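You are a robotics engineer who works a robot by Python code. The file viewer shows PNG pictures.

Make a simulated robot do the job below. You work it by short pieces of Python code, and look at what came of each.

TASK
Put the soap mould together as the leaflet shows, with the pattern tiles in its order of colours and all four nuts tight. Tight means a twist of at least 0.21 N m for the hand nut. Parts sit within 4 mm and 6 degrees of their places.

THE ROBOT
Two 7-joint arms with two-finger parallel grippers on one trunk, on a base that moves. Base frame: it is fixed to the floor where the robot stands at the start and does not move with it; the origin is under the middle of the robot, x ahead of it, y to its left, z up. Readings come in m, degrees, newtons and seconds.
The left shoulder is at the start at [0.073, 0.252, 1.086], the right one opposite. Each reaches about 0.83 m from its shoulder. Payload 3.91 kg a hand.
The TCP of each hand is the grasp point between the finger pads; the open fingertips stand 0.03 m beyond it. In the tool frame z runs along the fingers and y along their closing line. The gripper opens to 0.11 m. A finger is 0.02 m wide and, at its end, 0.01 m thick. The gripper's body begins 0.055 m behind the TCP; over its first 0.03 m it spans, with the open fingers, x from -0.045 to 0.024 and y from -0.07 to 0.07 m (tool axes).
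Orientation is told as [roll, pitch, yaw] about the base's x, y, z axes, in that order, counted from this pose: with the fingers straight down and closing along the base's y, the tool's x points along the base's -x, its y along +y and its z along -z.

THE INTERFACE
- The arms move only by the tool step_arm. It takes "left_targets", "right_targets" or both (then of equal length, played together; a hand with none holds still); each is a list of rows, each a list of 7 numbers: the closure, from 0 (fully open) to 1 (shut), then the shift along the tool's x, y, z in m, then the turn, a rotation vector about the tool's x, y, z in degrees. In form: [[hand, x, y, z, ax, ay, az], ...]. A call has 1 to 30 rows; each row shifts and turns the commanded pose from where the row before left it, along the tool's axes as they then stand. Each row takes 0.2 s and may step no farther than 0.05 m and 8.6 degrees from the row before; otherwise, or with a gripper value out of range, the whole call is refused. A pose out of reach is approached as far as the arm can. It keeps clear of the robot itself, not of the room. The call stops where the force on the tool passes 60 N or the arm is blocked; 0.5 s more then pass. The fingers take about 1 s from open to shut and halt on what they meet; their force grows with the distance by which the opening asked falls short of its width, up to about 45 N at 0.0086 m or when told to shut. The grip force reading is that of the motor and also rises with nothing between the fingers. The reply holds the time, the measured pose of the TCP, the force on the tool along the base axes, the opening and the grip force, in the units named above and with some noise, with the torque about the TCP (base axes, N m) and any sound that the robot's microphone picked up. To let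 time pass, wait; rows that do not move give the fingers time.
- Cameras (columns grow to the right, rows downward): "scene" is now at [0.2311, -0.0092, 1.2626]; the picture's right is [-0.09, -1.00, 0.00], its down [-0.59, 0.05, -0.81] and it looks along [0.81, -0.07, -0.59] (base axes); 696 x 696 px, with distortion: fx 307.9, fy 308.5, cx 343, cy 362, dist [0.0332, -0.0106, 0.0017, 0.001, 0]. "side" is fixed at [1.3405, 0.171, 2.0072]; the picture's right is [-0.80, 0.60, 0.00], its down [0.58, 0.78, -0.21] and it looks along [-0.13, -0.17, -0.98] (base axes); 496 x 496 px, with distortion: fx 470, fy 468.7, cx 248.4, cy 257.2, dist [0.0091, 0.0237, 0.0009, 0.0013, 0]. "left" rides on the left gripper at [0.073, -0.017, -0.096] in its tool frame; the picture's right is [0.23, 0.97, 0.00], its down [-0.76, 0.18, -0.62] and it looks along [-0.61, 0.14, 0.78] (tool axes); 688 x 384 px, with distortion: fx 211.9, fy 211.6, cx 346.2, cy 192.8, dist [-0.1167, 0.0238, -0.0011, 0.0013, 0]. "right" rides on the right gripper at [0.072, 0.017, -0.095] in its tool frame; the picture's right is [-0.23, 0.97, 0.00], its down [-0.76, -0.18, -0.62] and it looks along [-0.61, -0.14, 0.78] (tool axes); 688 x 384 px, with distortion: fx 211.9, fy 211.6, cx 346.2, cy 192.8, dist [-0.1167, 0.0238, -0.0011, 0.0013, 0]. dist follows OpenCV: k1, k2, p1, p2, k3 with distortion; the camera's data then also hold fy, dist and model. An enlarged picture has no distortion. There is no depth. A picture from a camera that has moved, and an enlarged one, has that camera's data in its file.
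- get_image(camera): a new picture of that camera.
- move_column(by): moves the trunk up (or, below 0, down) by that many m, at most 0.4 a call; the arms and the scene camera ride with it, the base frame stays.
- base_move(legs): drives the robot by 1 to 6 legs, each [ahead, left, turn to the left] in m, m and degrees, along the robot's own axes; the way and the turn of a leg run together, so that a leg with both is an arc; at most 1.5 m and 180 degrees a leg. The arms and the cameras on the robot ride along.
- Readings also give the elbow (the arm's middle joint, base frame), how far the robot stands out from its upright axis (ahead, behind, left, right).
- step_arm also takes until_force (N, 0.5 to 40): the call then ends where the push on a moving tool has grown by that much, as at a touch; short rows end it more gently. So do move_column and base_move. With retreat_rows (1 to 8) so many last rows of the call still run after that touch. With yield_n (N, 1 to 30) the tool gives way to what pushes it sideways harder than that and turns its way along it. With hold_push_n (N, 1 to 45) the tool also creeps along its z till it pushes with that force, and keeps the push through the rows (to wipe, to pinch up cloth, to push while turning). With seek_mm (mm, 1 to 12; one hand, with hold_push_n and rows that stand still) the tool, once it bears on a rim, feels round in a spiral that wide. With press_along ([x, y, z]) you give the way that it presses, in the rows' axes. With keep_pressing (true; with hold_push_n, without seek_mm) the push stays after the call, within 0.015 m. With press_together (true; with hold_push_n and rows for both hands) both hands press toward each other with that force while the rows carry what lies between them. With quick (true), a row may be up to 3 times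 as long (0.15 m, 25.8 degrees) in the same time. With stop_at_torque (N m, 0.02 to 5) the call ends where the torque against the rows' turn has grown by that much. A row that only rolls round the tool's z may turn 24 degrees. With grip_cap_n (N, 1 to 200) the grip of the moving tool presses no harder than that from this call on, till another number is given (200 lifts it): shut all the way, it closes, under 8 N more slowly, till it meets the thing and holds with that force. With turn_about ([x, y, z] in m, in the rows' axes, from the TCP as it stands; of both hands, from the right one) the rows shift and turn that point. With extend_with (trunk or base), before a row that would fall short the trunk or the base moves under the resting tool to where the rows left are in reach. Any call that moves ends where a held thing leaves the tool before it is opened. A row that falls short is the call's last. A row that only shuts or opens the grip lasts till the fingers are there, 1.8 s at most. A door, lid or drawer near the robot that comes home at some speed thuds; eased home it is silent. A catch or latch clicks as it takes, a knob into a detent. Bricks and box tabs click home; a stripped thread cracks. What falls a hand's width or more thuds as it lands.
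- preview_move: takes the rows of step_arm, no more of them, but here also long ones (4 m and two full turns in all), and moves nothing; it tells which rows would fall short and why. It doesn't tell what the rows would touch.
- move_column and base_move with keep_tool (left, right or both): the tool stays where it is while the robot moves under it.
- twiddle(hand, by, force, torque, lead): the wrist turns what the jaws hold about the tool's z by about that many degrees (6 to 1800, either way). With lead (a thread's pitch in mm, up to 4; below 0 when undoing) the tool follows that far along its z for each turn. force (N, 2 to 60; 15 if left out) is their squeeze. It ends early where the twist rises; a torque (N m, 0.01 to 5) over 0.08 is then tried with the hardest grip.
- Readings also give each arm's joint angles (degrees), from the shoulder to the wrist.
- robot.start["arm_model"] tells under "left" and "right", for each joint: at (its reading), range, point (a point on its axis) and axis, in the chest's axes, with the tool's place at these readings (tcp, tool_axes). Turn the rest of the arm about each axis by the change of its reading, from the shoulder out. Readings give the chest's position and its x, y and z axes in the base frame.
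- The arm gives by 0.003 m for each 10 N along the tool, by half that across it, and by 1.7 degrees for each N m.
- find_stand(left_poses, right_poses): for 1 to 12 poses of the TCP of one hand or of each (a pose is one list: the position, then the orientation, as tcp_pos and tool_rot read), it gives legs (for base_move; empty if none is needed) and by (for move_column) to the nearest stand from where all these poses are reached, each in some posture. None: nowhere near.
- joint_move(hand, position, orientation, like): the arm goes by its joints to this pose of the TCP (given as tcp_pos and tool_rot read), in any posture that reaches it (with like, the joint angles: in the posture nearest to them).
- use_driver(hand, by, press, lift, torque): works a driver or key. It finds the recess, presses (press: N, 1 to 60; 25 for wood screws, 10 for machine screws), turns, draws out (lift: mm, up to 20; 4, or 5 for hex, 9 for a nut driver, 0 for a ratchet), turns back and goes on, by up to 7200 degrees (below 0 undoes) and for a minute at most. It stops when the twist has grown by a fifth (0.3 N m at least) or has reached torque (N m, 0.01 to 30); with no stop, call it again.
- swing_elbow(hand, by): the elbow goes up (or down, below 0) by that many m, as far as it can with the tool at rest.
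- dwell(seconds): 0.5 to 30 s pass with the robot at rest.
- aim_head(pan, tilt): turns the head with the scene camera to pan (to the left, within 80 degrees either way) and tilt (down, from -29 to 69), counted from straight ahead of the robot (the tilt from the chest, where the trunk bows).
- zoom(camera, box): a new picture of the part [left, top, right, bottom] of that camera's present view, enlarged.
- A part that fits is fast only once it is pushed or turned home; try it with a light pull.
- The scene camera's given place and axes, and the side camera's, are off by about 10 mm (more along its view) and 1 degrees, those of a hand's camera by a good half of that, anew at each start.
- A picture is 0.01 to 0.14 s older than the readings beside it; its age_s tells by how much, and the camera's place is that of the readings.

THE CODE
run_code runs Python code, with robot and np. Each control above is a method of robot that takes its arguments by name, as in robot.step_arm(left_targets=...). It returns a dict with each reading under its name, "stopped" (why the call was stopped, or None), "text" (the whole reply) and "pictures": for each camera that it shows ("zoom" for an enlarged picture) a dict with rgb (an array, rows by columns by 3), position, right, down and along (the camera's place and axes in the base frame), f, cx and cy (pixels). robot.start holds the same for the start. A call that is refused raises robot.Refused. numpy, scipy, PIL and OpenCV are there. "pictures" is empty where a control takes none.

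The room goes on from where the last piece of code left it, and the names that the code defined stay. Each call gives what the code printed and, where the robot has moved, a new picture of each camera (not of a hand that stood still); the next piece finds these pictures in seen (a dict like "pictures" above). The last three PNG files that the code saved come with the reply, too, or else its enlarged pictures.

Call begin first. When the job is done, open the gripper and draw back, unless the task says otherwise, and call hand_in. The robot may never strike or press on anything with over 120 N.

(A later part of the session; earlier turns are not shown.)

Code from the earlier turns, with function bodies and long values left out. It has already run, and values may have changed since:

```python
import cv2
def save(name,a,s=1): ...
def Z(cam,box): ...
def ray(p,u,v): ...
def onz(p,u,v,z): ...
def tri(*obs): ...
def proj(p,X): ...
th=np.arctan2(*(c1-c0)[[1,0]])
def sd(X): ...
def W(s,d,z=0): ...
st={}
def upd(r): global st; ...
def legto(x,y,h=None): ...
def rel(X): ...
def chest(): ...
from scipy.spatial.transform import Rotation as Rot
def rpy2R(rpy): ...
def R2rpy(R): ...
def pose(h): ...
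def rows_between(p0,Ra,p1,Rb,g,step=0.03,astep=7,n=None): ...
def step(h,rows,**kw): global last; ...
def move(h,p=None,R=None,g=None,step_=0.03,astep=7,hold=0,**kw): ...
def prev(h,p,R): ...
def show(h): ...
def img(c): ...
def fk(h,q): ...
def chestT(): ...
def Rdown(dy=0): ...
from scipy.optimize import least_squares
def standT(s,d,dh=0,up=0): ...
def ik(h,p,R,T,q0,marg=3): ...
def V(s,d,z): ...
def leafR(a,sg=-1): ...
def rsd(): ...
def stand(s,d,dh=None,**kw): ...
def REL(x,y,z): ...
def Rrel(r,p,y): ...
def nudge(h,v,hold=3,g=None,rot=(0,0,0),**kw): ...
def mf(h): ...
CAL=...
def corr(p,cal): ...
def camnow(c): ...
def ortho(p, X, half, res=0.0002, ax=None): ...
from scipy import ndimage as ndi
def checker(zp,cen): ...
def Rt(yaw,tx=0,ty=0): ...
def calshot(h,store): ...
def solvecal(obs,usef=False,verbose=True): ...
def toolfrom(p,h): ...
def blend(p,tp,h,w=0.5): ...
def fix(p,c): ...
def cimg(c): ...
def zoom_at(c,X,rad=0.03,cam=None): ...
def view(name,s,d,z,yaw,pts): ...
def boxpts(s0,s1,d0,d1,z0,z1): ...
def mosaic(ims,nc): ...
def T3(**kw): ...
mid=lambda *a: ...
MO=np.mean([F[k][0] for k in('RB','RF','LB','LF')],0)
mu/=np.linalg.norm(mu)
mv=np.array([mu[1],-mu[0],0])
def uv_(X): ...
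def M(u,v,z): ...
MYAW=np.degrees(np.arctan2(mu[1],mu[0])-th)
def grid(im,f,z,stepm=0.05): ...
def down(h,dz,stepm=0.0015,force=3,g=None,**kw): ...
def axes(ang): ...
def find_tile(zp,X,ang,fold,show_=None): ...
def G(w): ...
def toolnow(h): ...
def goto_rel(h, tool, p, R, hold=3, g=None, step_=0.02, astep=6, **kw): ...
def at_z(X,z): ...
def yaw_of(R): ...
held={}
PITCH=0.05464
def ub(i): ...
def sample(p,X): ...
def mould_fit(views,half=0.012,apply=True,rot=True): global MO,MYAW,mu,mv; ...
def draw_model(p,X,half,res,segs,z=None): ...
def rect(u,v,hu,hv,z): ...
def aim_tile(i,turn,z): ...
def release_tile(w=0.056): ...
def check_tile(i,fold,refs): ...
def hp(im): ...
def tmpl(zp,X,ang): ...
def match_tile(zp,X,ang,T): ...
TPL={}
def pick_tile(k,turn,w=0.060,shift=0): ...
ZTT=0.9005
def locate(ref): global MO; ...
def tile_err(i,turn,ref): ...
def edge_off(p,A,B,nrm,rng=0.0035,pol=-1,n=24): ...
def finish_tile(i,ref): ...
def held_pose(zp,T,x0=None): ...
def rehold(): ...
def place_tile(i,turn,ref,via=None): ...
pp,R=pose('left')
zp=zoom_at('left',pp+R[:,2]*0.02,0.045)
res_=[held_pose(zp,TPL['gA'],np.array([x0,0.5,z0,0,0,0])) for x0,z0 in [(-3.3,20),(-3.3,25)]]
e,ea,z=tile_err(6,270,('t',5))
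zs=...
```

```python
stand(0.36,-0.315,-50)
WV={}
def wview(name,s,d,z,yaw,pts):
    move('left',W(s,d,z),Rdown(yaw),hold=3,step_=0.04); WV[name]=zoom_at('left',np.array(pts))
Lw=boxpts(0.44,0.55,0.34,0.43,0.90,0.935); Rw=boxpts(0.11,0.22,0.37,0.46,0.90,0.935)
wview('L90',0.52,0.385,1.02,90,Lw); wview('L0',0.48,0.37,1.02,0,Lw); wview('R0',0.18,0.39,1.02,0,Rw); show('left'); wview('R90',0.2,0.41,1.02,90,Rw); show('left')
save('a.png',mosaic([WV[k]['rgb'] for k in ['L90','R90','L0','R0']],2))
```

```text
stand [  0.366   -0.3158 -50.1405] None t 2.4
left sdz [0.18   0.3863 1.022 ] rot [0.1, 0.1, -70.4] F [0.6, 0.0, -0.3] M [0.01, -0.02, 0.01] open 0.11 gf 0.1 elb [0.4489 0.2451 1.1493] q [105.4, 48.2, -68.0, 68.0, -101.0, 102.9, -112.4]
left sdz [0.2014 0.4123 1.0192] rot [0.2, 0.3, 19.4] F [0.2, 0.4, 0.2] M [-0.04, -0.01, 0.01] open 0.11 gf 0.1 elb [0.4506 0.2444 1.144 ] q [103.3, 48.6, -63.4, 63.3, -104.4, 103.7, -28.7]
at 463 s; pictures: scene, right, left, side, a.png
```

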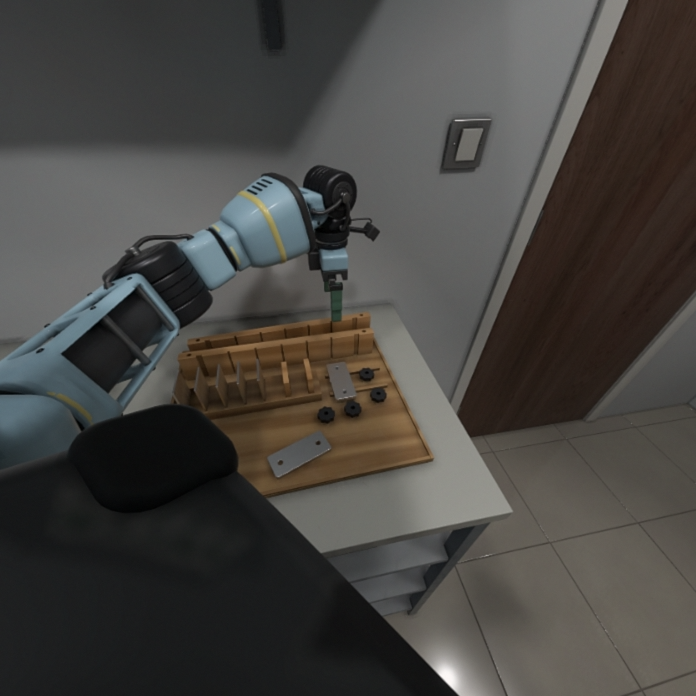

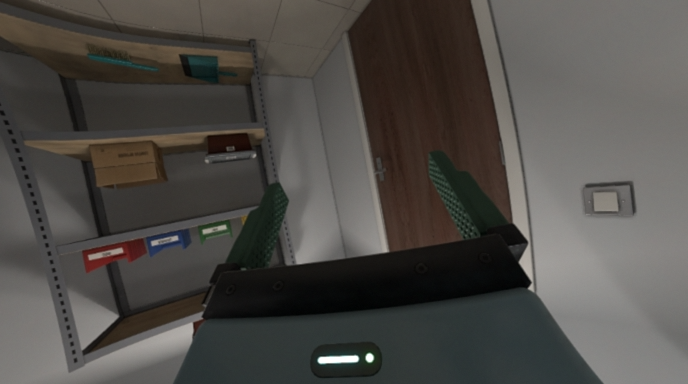

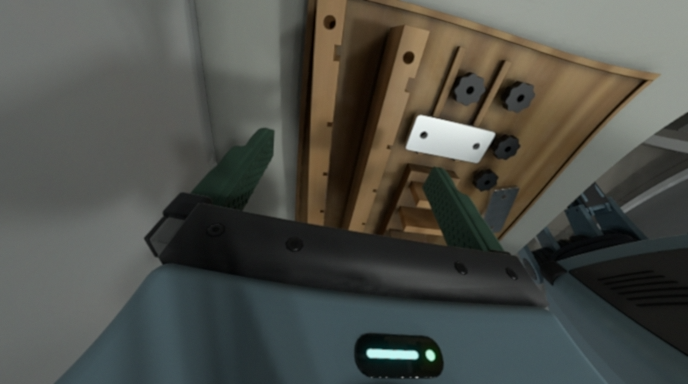

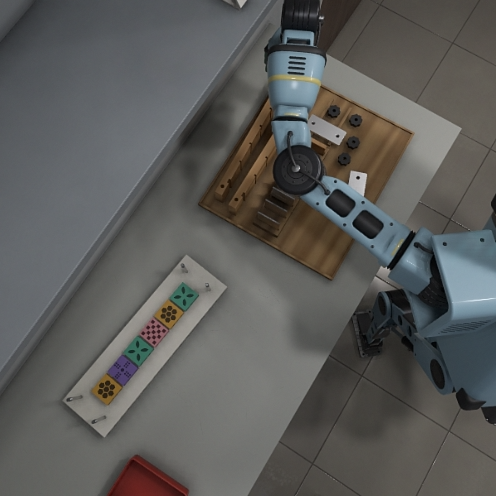

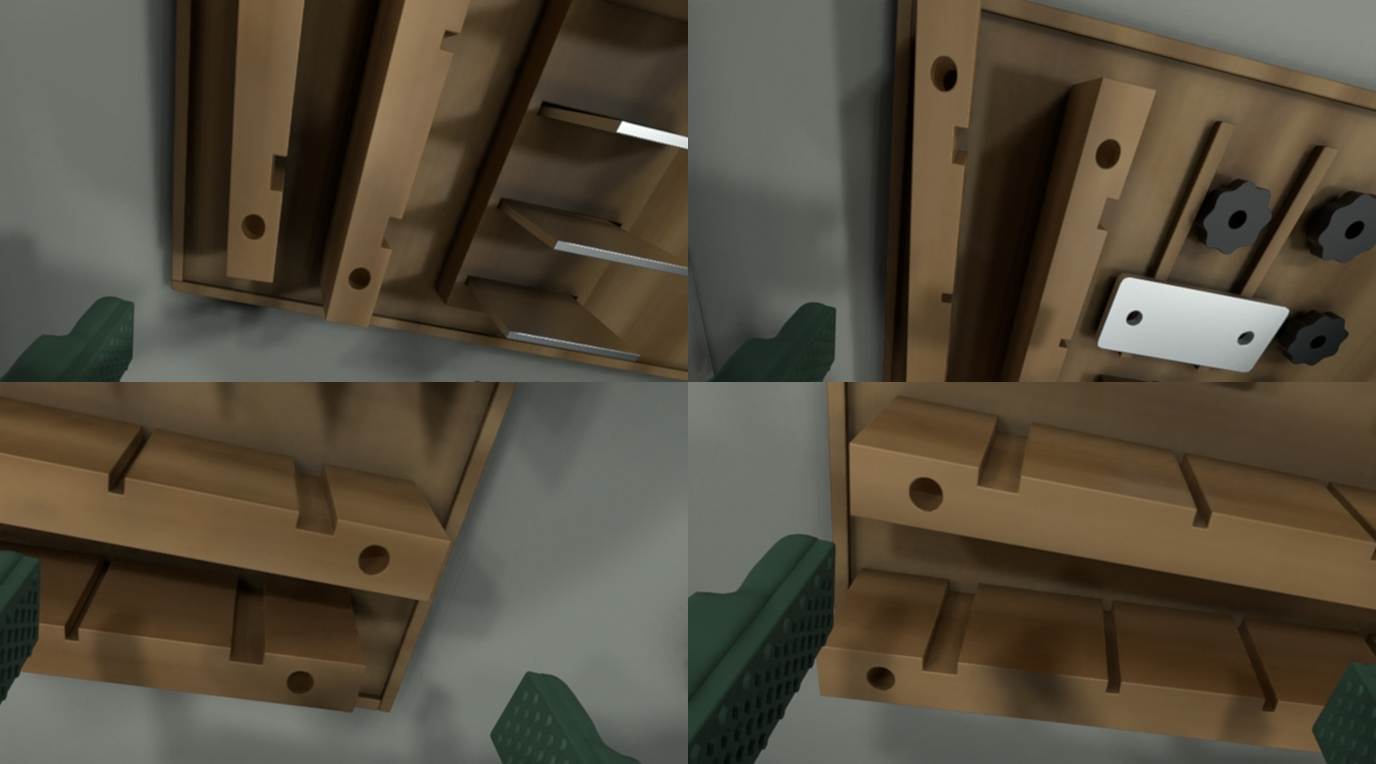

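```python
off={'L90':(0,0),'R90':(688,0),'L0':(0,382),'R0':(688,382)}
def T3w(**kw): 
    X,e=tri(*[(WV[k],v[0]-off[k][0],v[1]-off[k][1]) for k,v in kw.items()]); return X,np.round(np.array(e)*1000,2)
H={}
H['fL']=T3w(L90=(360,278),L0=(373.5,560)); H['bL']=T3w(L90=(254,226.5),L0=(300.5,682)); H['fR']=T3w(R90=(1108,153.5),R0=(926,494)); H['bR']=T3w(R90=(944,73.5),R0=(881,678.5))
for k,(X,e) in H.items(): print(k,sd(X),e)
ZW=np.mean([X[2] for X,e in H.values()])
WL={}
for k in 'fb':
    a,b=H[k+'L'][0],H[k+'R'][0]; d_=a-b; ang=np.degrees(np.arctan2(d_[1],d_[0])-th); WL[k]=(at_z((a+b)/2,ZW),ang); print(k,sd(WL[k][0]),ang,np.linalg.norm(d_[:2]))
a,b=axes(WL['f'][1])
im,f=ortho(WV['L0'],WL['f'][0]+a*0.155,(0.06,0.02),0.0001,ax=a)
for x in range(0,1201,50): cv2.line(im,(x,0),(x,6 if x%100 else 14),(255,255,0),1)
for y in range(0,401,50): cv2.line(im,(0,y),(6 if y%100 else 14,y),(255,255,0),1)
save('a.png',im)
```

```text
fL [0.5067 0.3624 0.9275] [0.12 0.12]
bL [0.4978 0.4106 0.9273] [0.2 0.2]
fR [0.1329 0.385  0.9288] [0.11 0.11]
bR [0.1254 0.4495 0.9303] [0.08 0.08]
f [0.3198 0.3737 0.9285] 3.4563034170058073 0.3745273482917488
b [0.3116 0.43   0.9285] 5.972085074932161 0.3744517870124954
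at 463 s; pictures: a.png
```

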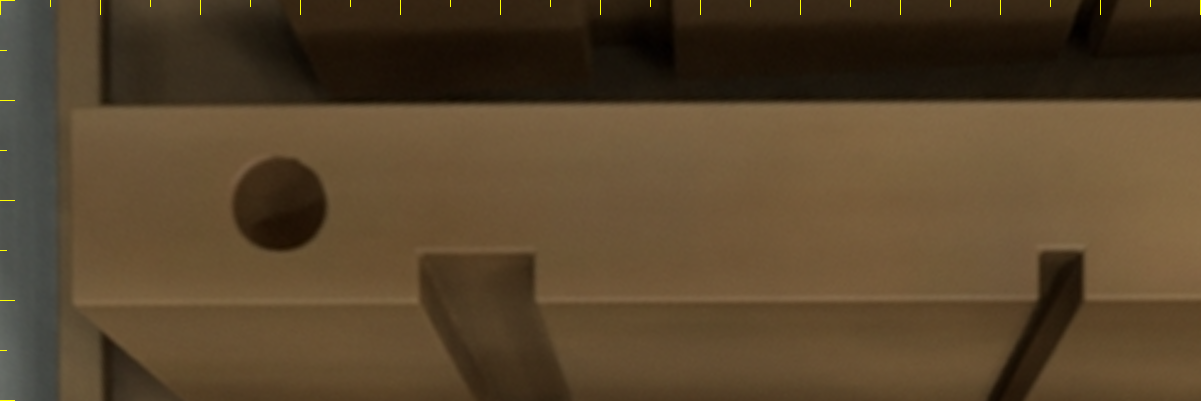

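```python
SZ={}
for n,box in [('R',[160,245,243,328]),('L',[55,360,138,443])]:
    SZ[n]=Z('side',box)
save('a.png',mosaic([SZ['L']['rgb'],SZ['R']['rgb']],2),1.4)
print({k:v for k,v in SZ['R'].items() if k!='rgb'},SZ['R']['rgb'].shape)
```

```text
{'position': array([1.3405, 0.171 , 2.0072]), 'right': array([-0.8011,  0.5985,  0.    ]), 'down': array([ 0.5845,  0.7824, -0.2148]), 'along': array([-0.1286, -0.1721, -0.9767]), 'f': 2800.1, 'cx': 527.5, 'cy': 72.9, 'age_s': 0.087} (496, 496, 3)
at 463 s; pictures: a.png
```

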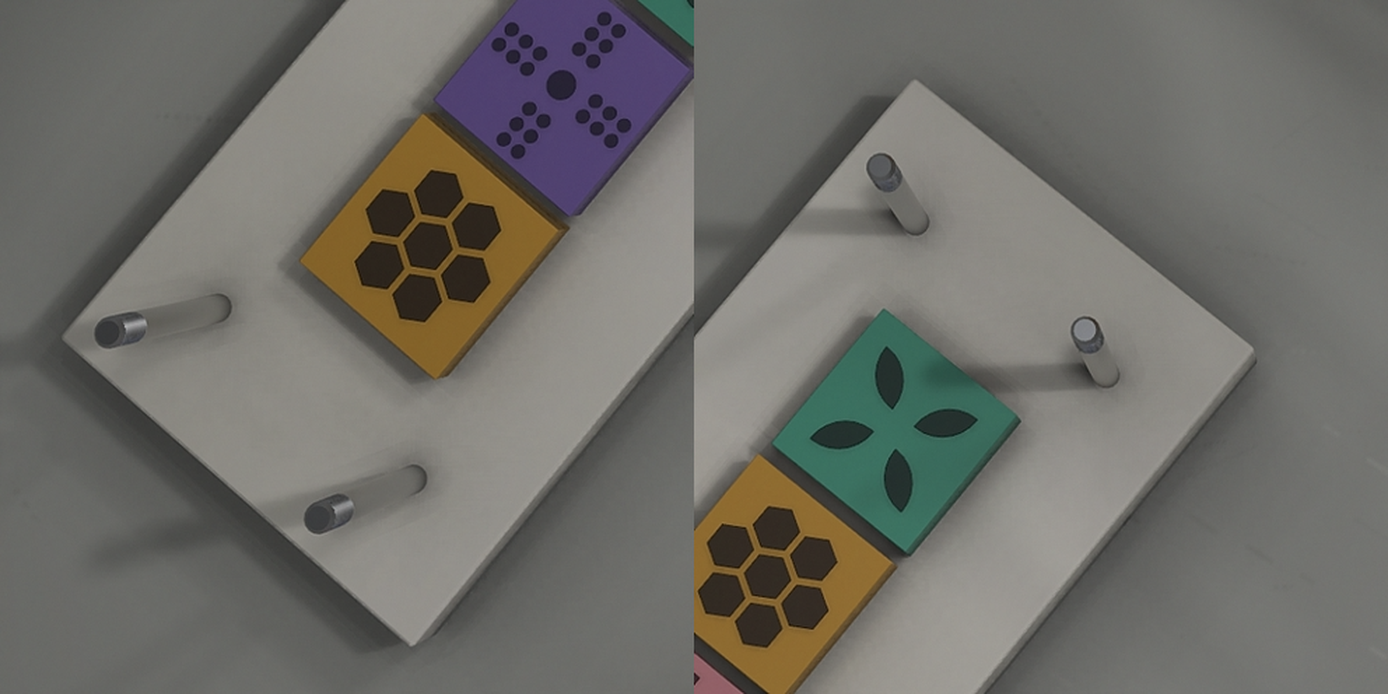

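```python
ZS=0.9685; ZB=0.888; US=0.18725; VS=0.0361
def pk(n,x,y): return SZ[n],np.array([(x+0.5)/1.4-0.5-(496 if n=='R' else 0),(y+0.5)/1.4-0.5])
cp=[(pk('L',108,334.5),(US,VS,ZS)),(pk('L',216.5,307.5),(US,VS,ZB)),(pk('L',318,518),(US,-VS,ZS)),(pk('L',412.5,479),(US,-VS,ZB)),(pk('L',427.5,246),(ub(1),0,ZTT)),(pk('L',561.5,85),(ub(2),0,ZTT)),
    (pk('R',880,165),(-US,VS,ZS)),(pk('R',914.5,221),(-US,VS,ZB)),(pk('R',1085.5,328.5),(-US,-VS,ZS)),(pk('R',1104.5,372.5),(-US,-VS,ZB)),(pk('R',893.5,429),(ub(6),0,ZTT)),(pk('R',767.5,576),(ub(5),0,ZTT))]
MS=(MO.copy(),mu.copy(),mv.copy())   # mould frame in which the ceiling camera is calibrated
def Ms(u,v,z): X=MS[0]+u*MS[1]+v*MS[2]; X[2]=z; return X
def uvs(X): return np.array([(X-MS[0])@MS[1],(X-MS[0])@MS[2],X[2]])
def rs_(x): return np.r_[np.concatenate([(proj(corr(p,(x[:3],x[3:6],1.0)),Ms(*Q))[0]-uv)*0.38/0.25 for (p,uv),Q in cp]),x[:3]/0.02,x[3:]/0.03]
o=least_squares(rs_,np.zeros(6),x_scale=1e-3); print(o.x[:3]*1000,np.degrees(o.x[3:])); print((o.fun[:24]*0.25).reshape(-1,2).round(2).tolist())
CAL['side']=(o.x[:3],o.x[3:],1.0)
for k in 'fb':
    X,ang=WL[k]; a,b=axes(ang); print(k,prev('left',at_z(X,0.92),Rdown(90+ang)))
print(MYAW,sd(MO))
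```

```text
[ 0.7735 -1.1259 -6.5365] [-0.0674  0.3475 -0.4688]
[[0.27, -0.5], [0.03, 0.26], [0.38, 0.07], [-0.01, 0.33], [-0.41, 0.04], [-0.37, -0.13], [-0.16, 0.19], [0.23, -0.19], [-0.29, 0.28], [0.53, 0.19], [-0.28, -0.72], [0.06, 0.17]]
f every row is in reach
b every row is in reach
-4.396549220300101 [0.9062 0.3477 0.9686]
at 463 s; pictures: scene, side
```

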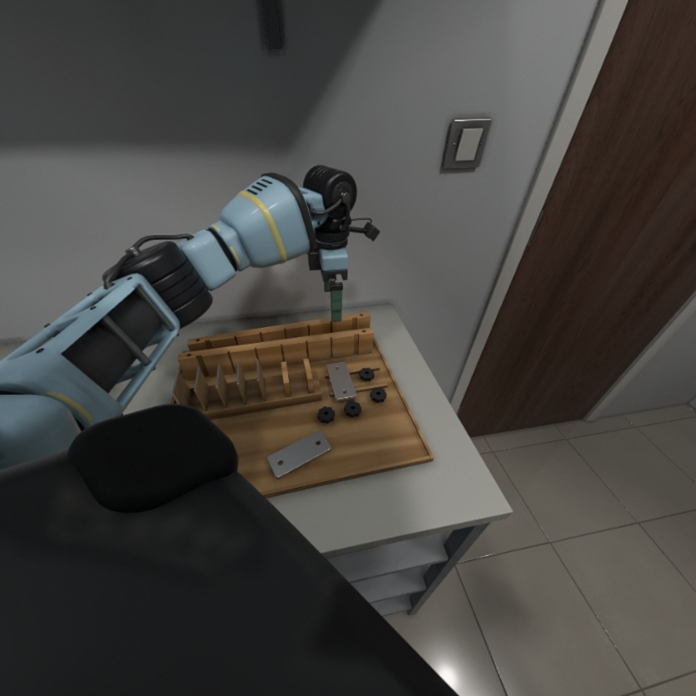

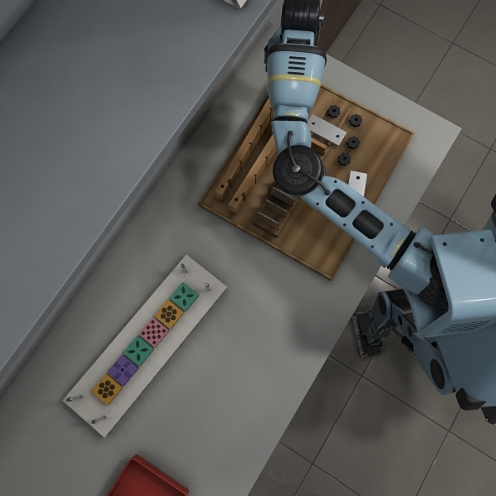

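```python
def ticks(im,res,step_=0.005):
    im=np.ascontiguousarray(im); h,w=im.shape[:2]; cx,cy=(w-1)/2,(h-1)/2; n=step_/res
    for k in range(-int(cx/n),int(cx/n)+1):
        x=int(round(cx+k*n)); cv2.line(im,(x,0),(x,14 if k==0 else 6),(255,255,0),1)
    for k in range(-int(cy/n),int(cy/n)+1):
        y=int(round(cy+k*n)); cv2.line(im,(0,y),(14 if k==0 else 6,y),(255,255,0),1)
    return im
def wall_view(X,ang,zp=None):
    a,b=axes(ang); zp=zp or zoom_at('left',np.array([X+a*i+b*j for i in(-0.075,0.03) for j in(-0.015,0.015)]))
    im,f=ortho(zp,X-a*0.025,(0.06,0.018),0.00012,ax=a); im=np.ascontiguousarray(im)
    px=lambda i,j:(int(round((0.06-(i+0.025))/0.00012)),int(round((0.018-j)/0.00012)))
    for i in (-0.07,-0.04,-0.015,0.015): 
        for j in(-0.01,0.01): cv2.line(im,px(i,j),px(i+0.005,j),(255,255,0),1)
    for i in (0,-PITCH):
        cv2.rectangle(im,px(i-0.00225,-0.005),px(i+0.00225,-0.01),(0,255,255),1)
    return zp,im
X,ang=WL['f']; X=at_z(X,0.928); R=Rdown(90+ang)
move('left',at_z(X,1.02),R,g=G(0.07)); move('left',at_z(X,0.975),R,hold=3)
zp,im=wall_view(X,ang); save('a.png',im); show('left')
```

```text
left sdz [0.3197 0.3728 0.9746] rot [-0.1, 0.1, 23.3] F [1.3, 0.3, 0.3] M [-0.02, 0.0, 0.01] open 0.0698 gf 0.1 elb [0.5929 0.2273 1.1342] q [91.3, 72.6, -63.1, 91.8, -96.3, 95.8, -18.9]
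at 466 s; pictures: scene, left, side, a.png
```

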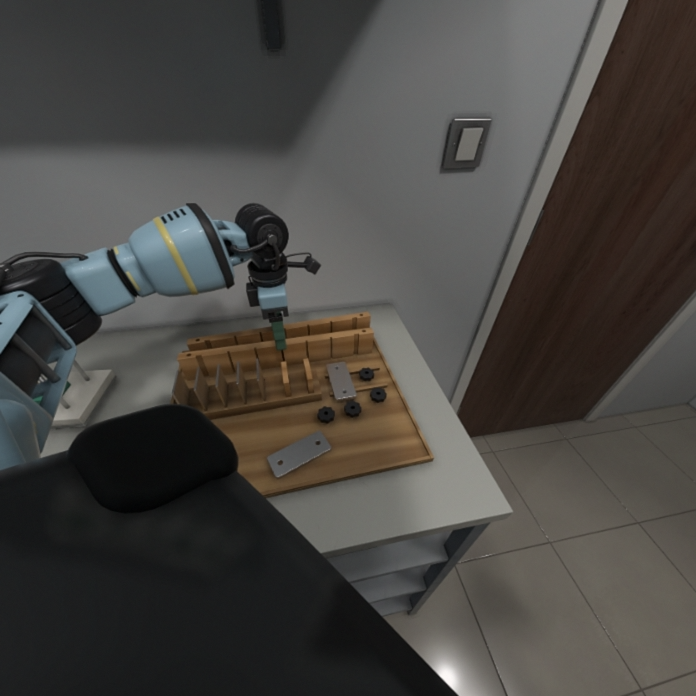

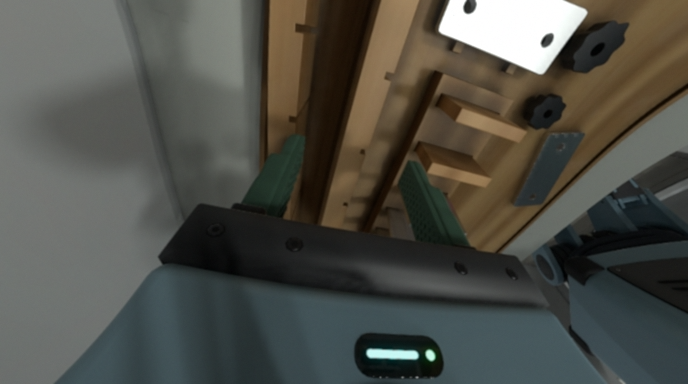

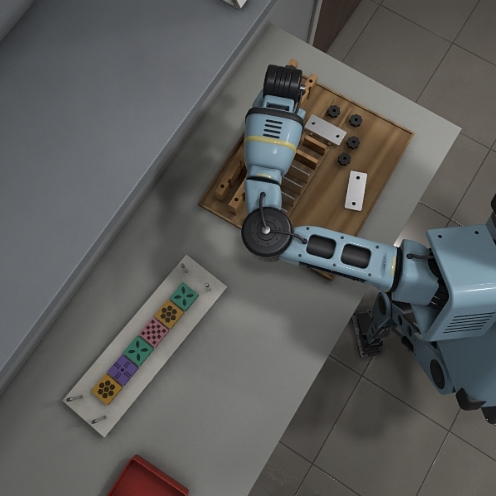

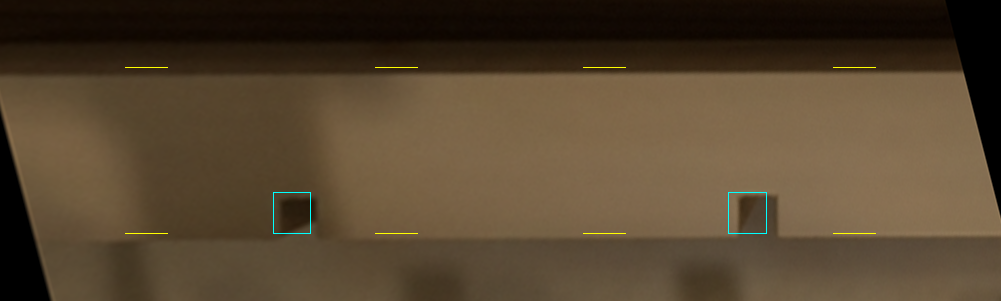

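```python
a,b=axes(ang); X=X-0.001*a-0.0006*b; R=Rdown(90+ang+0.1)
goto_rel('left',zp['tool'],at_z(X,0.965),R,g=G(0.034))
goto_rel('left',toolnow('left'),at_z(X,0.92),R,step_=0.005,hold=1,until_force=4); show('left')
step('left',[[1,0,0,0,0,0,0]]*3,grip_cap_n=200); show('left')
tool0=toolnow('left'); print(sd(tool0[0]),R2rpy(tool0[1]))
nudge('left',[0,0,0.006]); show('left'); print(mf('left'))
move('left',at_z(X,1.0),step_=0.015,hold=3); show('left'); print(mf('left'))
```

```text
left sdz [0.3183 0.3746 0.9188] rot [-0.2, -0.4, 22.8] F [0.2, 0.2, -0.4] M [-0.06, -0.01, 0.03] open 0.0338 gf 0.1 elb [0.5899 0.2298 1.1189] q [85.6, 71.5, -65.1, 90.7, -98.8, 88.9, -19.3]
left sdz [0.3182 0.3732 0.9201] rot [-0.3, -0.3, 23.2] F [-0.7, -0.4, 1.5] M [-0.01, 0.03, -0.05] open 0.0196 gf 45.2 elb [0.5899 0.2298 1.1189] q [85.7, 71.5, -65.0, 90.7, -98.8, 89.0, -19.0]
[0.3187 0.373  0.9196] [-0.2477 -0.3268 23.2457]
left sdz [0.3183 0.3739 0.924 ] rot [-0.2, -0.3, 23.3] F [-0.5, -0.2, -4.5] M [0.01, -0.01, 0.02] open 0.0196 gf 45.1 elb [0.5903 0.228  1.1229] q [86.1, 71.7, -64.7, 90.9, -98.6, 89.6, -18.8]
[ 0.06  0.06 -3.28]
left sdz [0.3183 0.3741 1.0023] rot [-0.2, -0.3, 23.3] F [-0.4, -0.6, -3.1] M [0.0, 0.0, 0.0] open 0.0196 gf 45.3 elb [0.5859 0.2301 1.1404] q [93.0, 71.6, -60.5, 91.6, -96.4, 100.5, -18.5]
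[-0.08  0.28 -3.07]
at 474 s; pictures: scene, left, side
```

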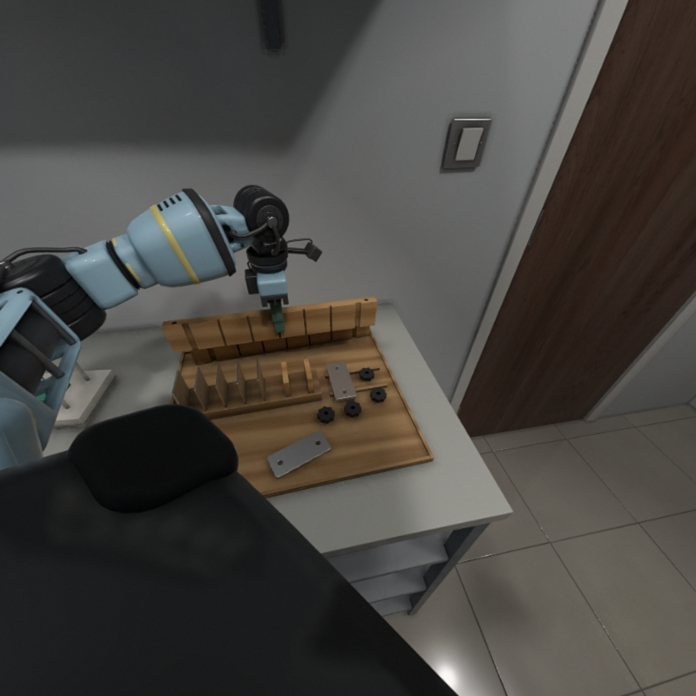

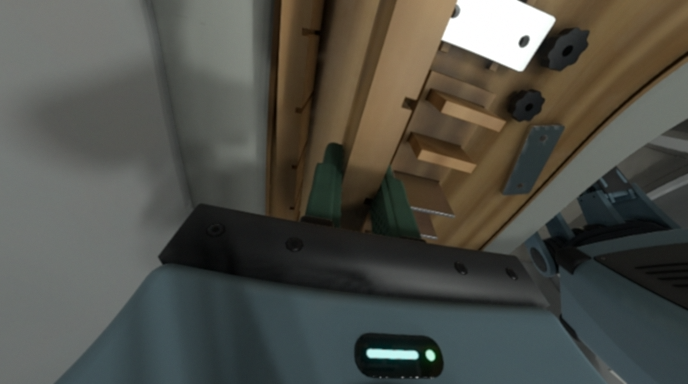

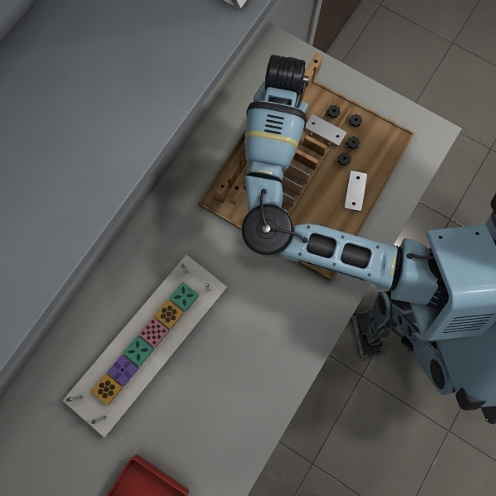

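```python
def set_wall(tool0,X):
    pp,R=tool0; up=R.T@np.array([0,0,1.]); tilt=np.degrees(np.arctan2(up[0],-up[2]))
    held.clear(); held.update(top=0.928-pp[2],tilt=tilt); print(held)
set_wall(tool0,X)
def wallR(turn): # tool orientation in which the held wall is level and along the mould
    R=Rdown(MYAW+turn)
    for sg in (1,-1):
        R2=R@Rot.from_euler('y',sg*held['tilt'],degrees=True).as_matrix(); up=R2.T@np.array([0,0,1.])
        if abs(np.degrees(np.arctan2(up[0],-up[2]))-held['tilt'])<1e-3: return R2
move('left',W(0.4,0.36,1.055),step_=0.02)
stand(0.56,-0.315)
move('left',M(0,VS,1.05),wallR(90),step_=0.025); move('left',M(0,VS,1.03),wallR(90),step_=0.01,hold=3); show('left')
def side_ends(v,ztop):
    out=[]
    for sg in (1,-1):
        zp=zoom_at('side',Ms(sg*US,v,ztop),0.03); im,f=ortho(zp,Ms(sg*US,v,ztop),0.025,0.000125,ax=MS[1]); out.append((zp,im,f))
    return out
E=side_ends(VS,pose('left')[0][2]+held['top'])
sc=cimg('scene'); zs=[zoom_at('scene',M(sg*US,VS,0.98),0.04,cam=sc)['rgb'][148:548,148:548] for sg in (1,-1)]
save('a.png',mosaic([ticks(e[1],0.000125) for e in E]+zs,2))
```

```text
{'top': np.float64(0.008385111779808607), 'tilt': np.float64(-0.32678361151174445)}
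stand [  0.5592  -0.3163 -49.8405] None t 2.3
left sdz [0.9044 0.3842 1.0298] rot [0.1, -0.2, 15.2] F [0.5, 0.3, -3.0] M [0.04, 0.03, -0.02] open 0.0196 gf 44.8 elb [0.9643 0.0826 1.219 ] q [92.7, 116.3, -73.7, 82.0, -80.8, 89.0, -77.5]
at 482 s; pictures: scene, right, left, side, a.png
```

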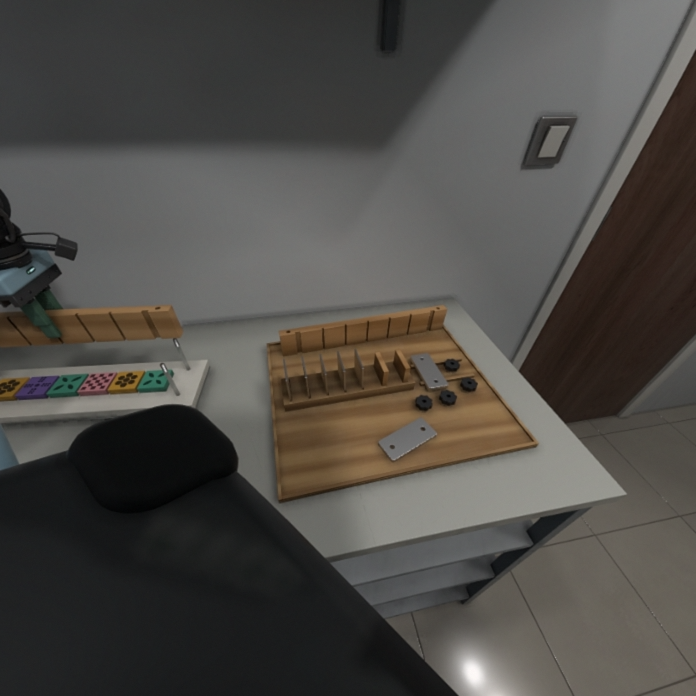

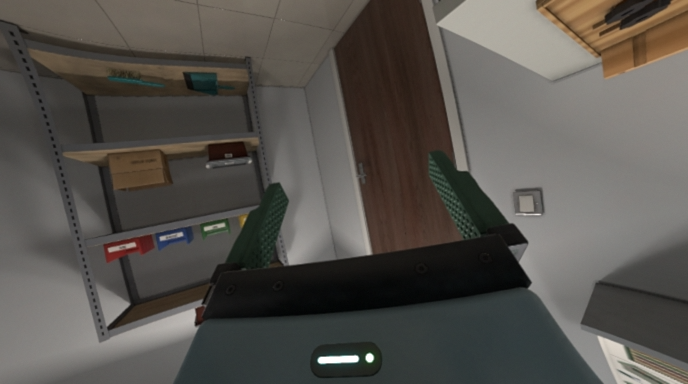

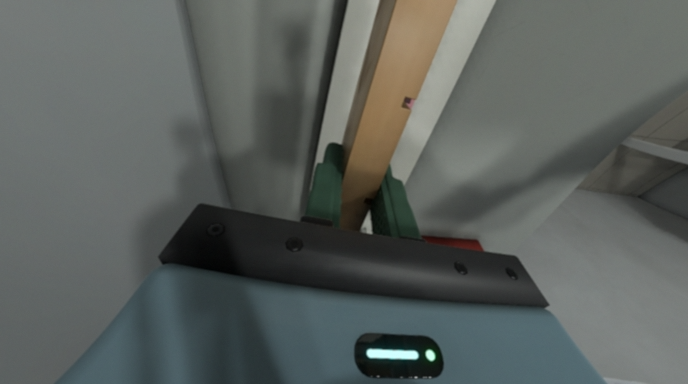

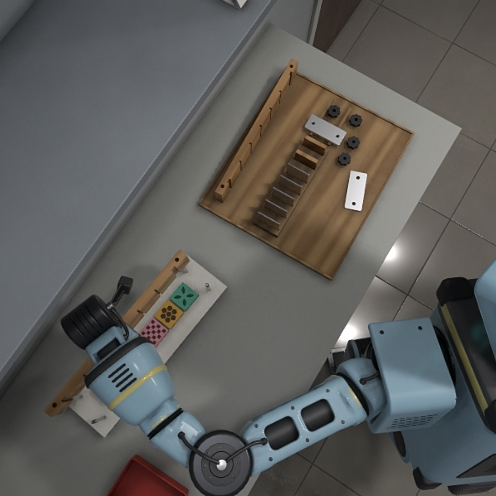

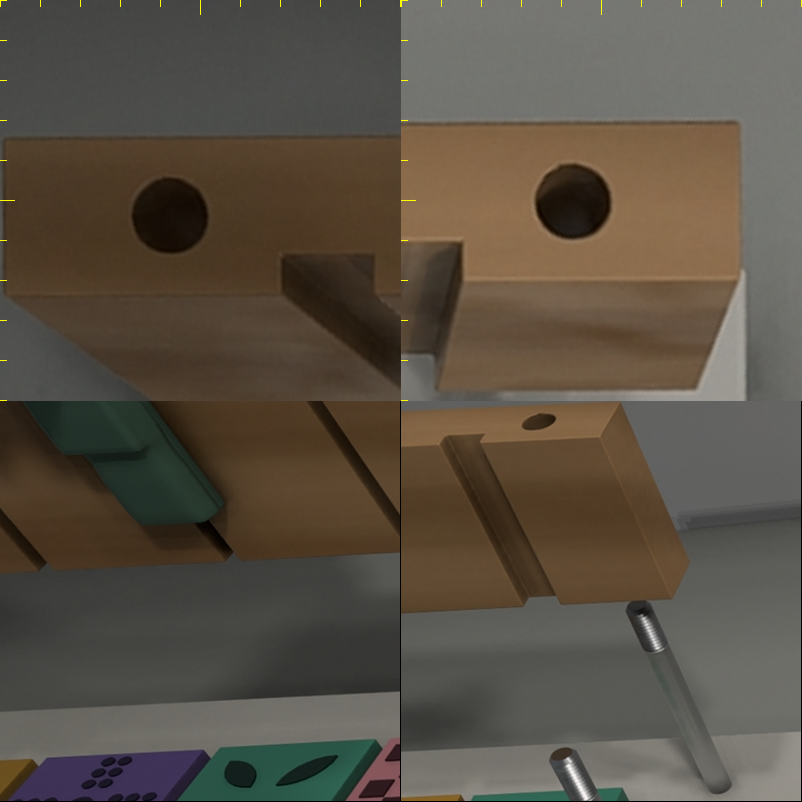

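```python
def dark_circle(im,f,res,r0,c=None):
    g=cv2.GaussianBlur(im.astype(np.float32).sum(2),(0,0),1.5); n=g.shape[0]; rp=r0/res
    if c is None:
        yy,xx=np.mgrid[-int(rp*1.45):int(rp*1.45)+1,-int(rp*1.45):int(rp*1.45)+1]; rr=np.hypot(xx,yy); K=((rr>rp*1.05)&(rr<rp*1.4)).astype(np.float32); K/=K.sum(); K2=(rr<rp*0.95).astype(np.float32); K-=K2/K2.sum()
        s=cv2.filter2D(np.log(g+8),-1,K); m=int(rp*1.5); s[:m]=s[-m:]=-9; s[:,:m]=s[:,-m:]=-9; c=np.array(np.unravel_index(np.argmax(s),s.shape)[::-1],float)
    an=np.linspace(0,2*np.pi,60,endpoint=False); rr=np.arange(0.7*rp,1.3*rp,0.25)
    for it in range(2):
        pr=ndi.map_coordinates(g,[c[1]+np.outer(np.sin(an),rr),c[0]+np.outer(np.cos(an),rr)],order=1); e=rr[np.argmax(np.gradient(pr,axis=1),1)]
        o=least_squares(lambda x:x[0]*np.cos(an)+x[1]*np.sin(an)+x[2]-e,[0,0,rp],loss='cauchy',f_scale=1.0); c=c+o.x[:2]
    return f(c[0],c[1]),o.x[2]*res
SB={}
for (p,uv),Q in cp:
    if Q[2]==ZS: SB[(np.sign(Q[0]),np.sign(Q[1]))]=uvs(onz(corr(p,CAL['side']),*uv,ZS))[:2]-Q[:2]
print({k:(v*1000).round(2) for k,v in SB.items()})
def wall_err(v,turn):
    pp,R=toolnow('left'); up=R.T@np.array([0,0,1.]); 
    t=np.radians(held['tilt']); wx=R@np.array([np.cos(t),0,np.sin(t)]); wy=R[:,1]; wz=np.cross(wx,wy); wz*=np.sign(wz[2]); wx*=np.sign(wx@mu)
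    E=[];ims=[]
    for sg in (1,-1):
        zt=pp[2]+held['top']+sg*US*wx[2]; Xn=Ms(sg*US,v,zt); zp=zoom_at('side',Xn,0.03); im,f=ortho(zp,Xn,0.02,0.000125,ax=MS[1]); Xh,r=dark_circle(im,f,0.000125,0.0047)
        Xb=Xh-wz*(zt-max(zt-0.06,ZS)); E.append(uvs(Xb)[:2]-[sg*US,v]-0.7*SB[(sg,np.sign(v))]); ims.append(ticks(im,0.000125))
    E=np.array(E); print('L,R err mm',(E*1000).round(2).tolist(),'gap',round((pp[2]+held['top']-0.06-ZS)*1000,1),'pitch',round(np.degrees(wx[2]),2),'roll',round(np.degrees(wz@mv),2),'r',round(r*1000,2))
    return E,pp[2]+held['top']-0.06-ZS,ims
def wall_align(v,turn,tol=0.0005,n=5,gap=None):
    for it in range(n):
        E,gp,ims=wall_err(v,turn); m=E.mean(0); dth=(E[0,1]-E[1,1])/(2*US)
        dz=0 if gap is None or abs(gp-gap)<0.0012 else gap-gp
        if np.abs(E[:,1]).max()<tol and abs(m[0])<tol and dz==0: return True
        nudge('left',-0.9*(m[0]*mu+m[1]*mv)+[0,0,dz],rot=(0,0,np.degrees(dth)*0.9))
    return False
print(wall_align(VS,90,gap=0.004)); show('left')
```

```text
{(np.float64(1.0), np.float64(1.0)): array([ 0.48, -0.11]), (np.float64(1.0), np.float64(-1.0)): array([0.17, 0.32]), (np.float64(-1.0), np.float64(1.0)): array([-0.25,  0.  ]), (np.float64(-1.0), np.float64(-1.0)): array([-0.4 , -0.04])}
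L,R err mm [[3.49, -1.83], [3.56, -0.4]] gap 9.5 pitch -0.22 roll 0.17 r 4.71
L,R err mm [[-0.15, -1.19], [0.04, 0.36]] gap 3.6 pitch -0.2 roll 0.13 r 4.71
L,R err mm [[-0.07, 0.81], [0.12, -1.08]] gap 3.6 pitch -0.3 roll 0.16 r 4.7
L,R err mm [[-0.12, 0.85], [0.06, -1.06]] gap 3.5 pitch -0.31 roll 0.16 r 4.7
L,R err mm [[0.26, -0.3], [0.07, 1.0]] gap 3.4 pitch -0.35 roll 0.17 r 4.71
False
left sdz [0.9003 0.3841 1.024 ] rot [0.2, 0.0, 15.1] F [0.3, -0.3, -3.9] M [0.03, -0.03, -0.01] open 0.0196 gf 44.3 elb [0.9634 0.082  1.2228] q [92.5, 116.0, -74.4, 82.3, -80.7, 88.1, -77.1]
at 486 s; pictures: scene, left, side, 583_zoom.png, 586_zoom.png, 587_zoom.png
```

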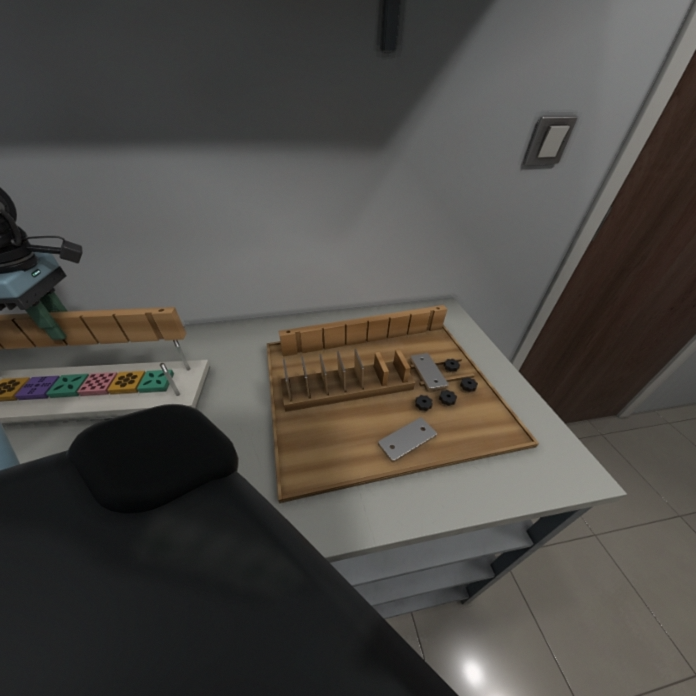

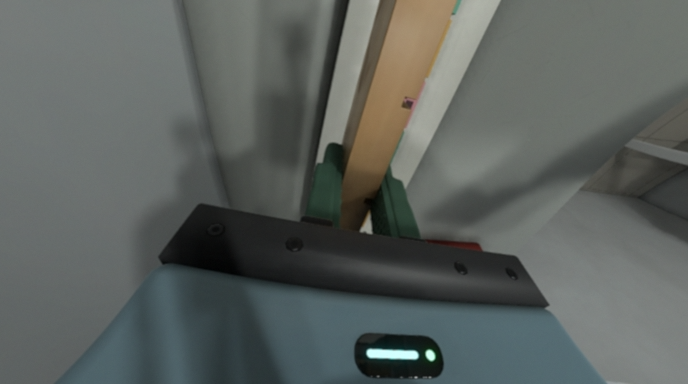

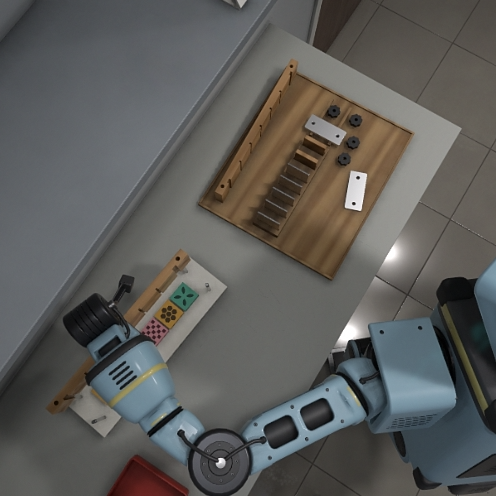

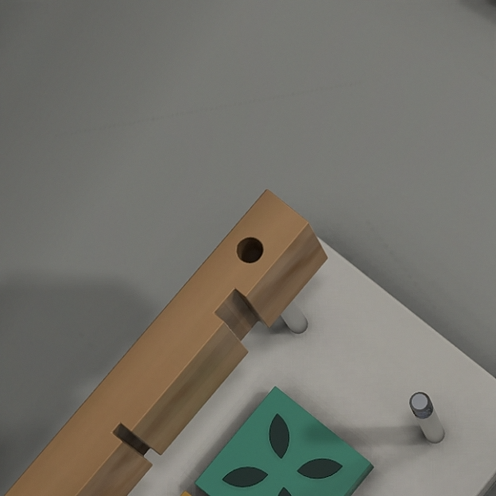

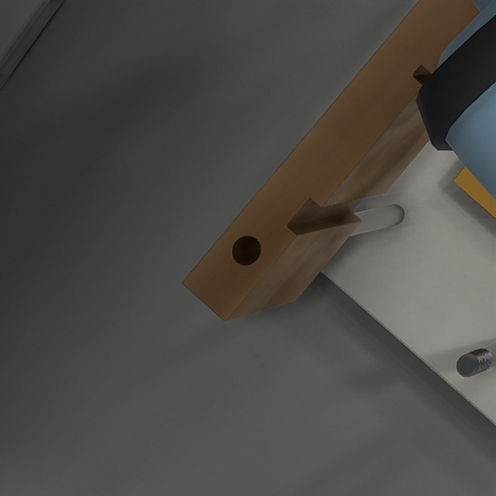

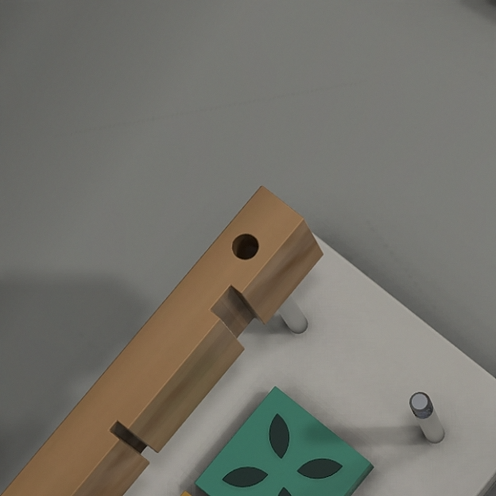

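```python
def fm(h='left'):
    F=mf(h); Mo=np.array(st[h+'_moment']); return np.array([F@mu,F@mv,F[2]]).round(1),np.array([Mo@mu,Mo@mv,Mo[2]]).round(2)
E,gp,_=wall_err(VS,90)
for i in range(6):
    nudge('left',[0,0,-0.0015]); F,Mo=fm(); print(uv_(st['left_tcp_pos']),F,Mo)
    if F[2]>-0.5 or np.abs(Mo).max()>0.25: break
E,gp,ims=wall_err(VS,90); save('a.png',mosaic(ims,2))
```

```text
L,R err mm [[0.23, -0.28], [0.05, 0.99]] gap 3.4 pitch -0.35 roll 0.17 r 4.71
[-0.0027  0.0374  1.0222] [ 0.   0.1 -3.5] [ 0.01 -0.02  0.  ]
[-0.0028  0.0367  1.0201] [-0.   0.3 -3.9] [ 0.02  0.01 -0.02]
[-0.0027  0.0373  1.0206] [ 0.3 -0.2 -3. ] [-0.01 -0.   -0.02]
[-0.0038  0.0385  1.0182] [-0.2 -0.4 -3.2] [-0.01 -0.   -0.02]
[-0.0021  0.038   1.0167] [ 0.4 -0.5 -3. ] [-0.01 -0.07 -0.07]
[-0.0024  0.0351  1.0152] [ 0.2  0.3 -3.6] [-0.02 -0.01 -0.1 ]
L,R err mm [[-0.16, -0.61], [-0.11, -0.25]] gap -5.4 pitch -0.39 roll 0.21 r 4.69
at 492 s; pictures: scene, left, side, a.png
```

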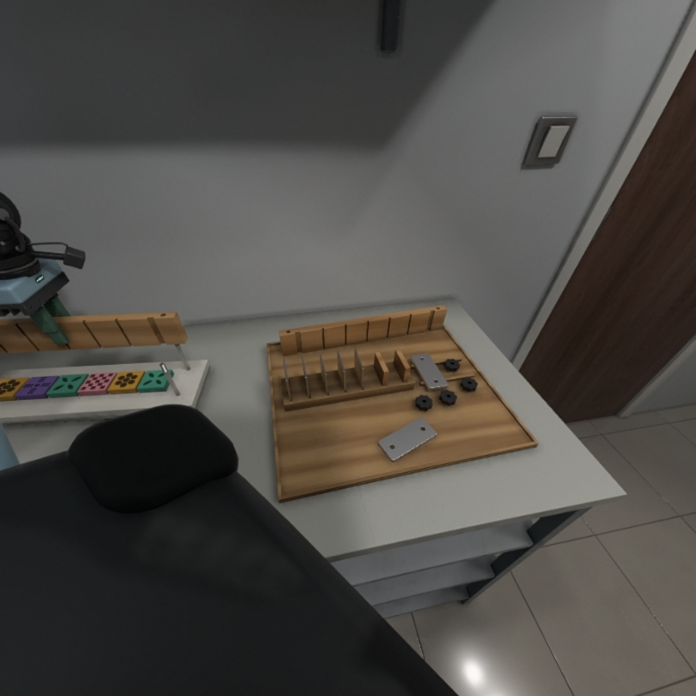

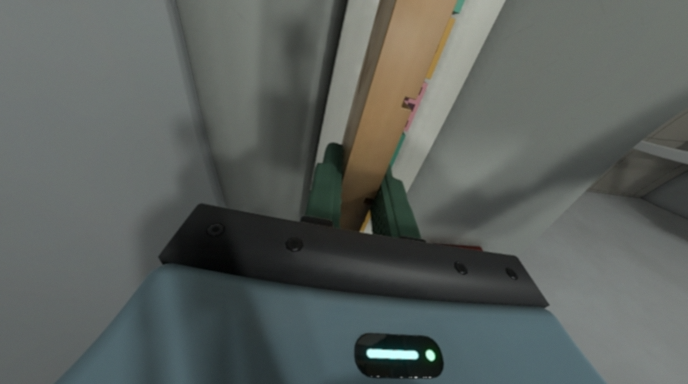

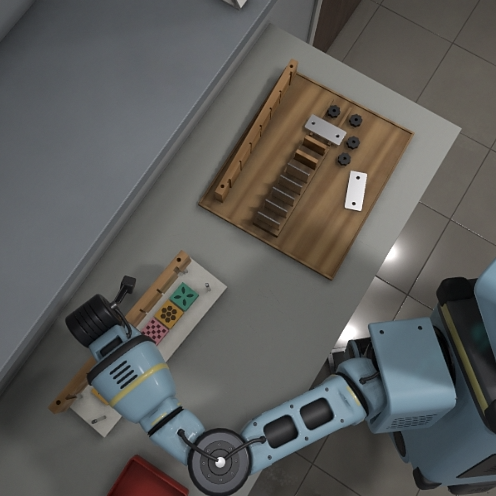

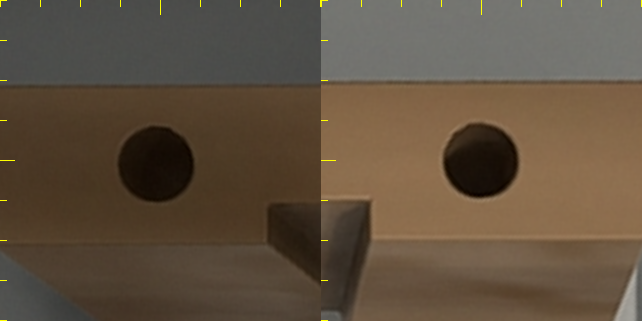

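```python
down('left',0.055,0.003,5); print(uv_(st['left_tcp_pos']),fm())
nudge('left',0.0005*mv); print(uv_(st['left_tcp_pos']),fm())
if st['left_tcp_pos'][2]<0.965:
    down('left',0.027,0.0012,6); nudge('left',[0,0,-0.001]); print(uv_(st['left_tcp_pos']),fm(),uv_(toolnow('left')[0]))
upd(robot.aim_head(pan=70,tilt=40))
sc=cimg('scene'); zs=zoom_at('scene',M(0,0,0.92),0.22,cam=sc); save('a.png',zs['rgb'][180:500],1.5)
```

```text
STOP: stopped in row 6 (left hand): the force on the tool changed by as much as was asked; the commanded pose now lies on the row's line, as far along as the tool got
[-0.0034  0.0373  1.0052] (array([ 0.3,  0.3, -2.5]), array([ 0.01, -0.03,  0.  ]))
[-0.0033  0.0373  1.0054] (array([ 0.1, -0.2, -3.2]), array([-0.01, -0.  , -0.05]))
at 495 s; pictures: scene, left, side, a.png
```

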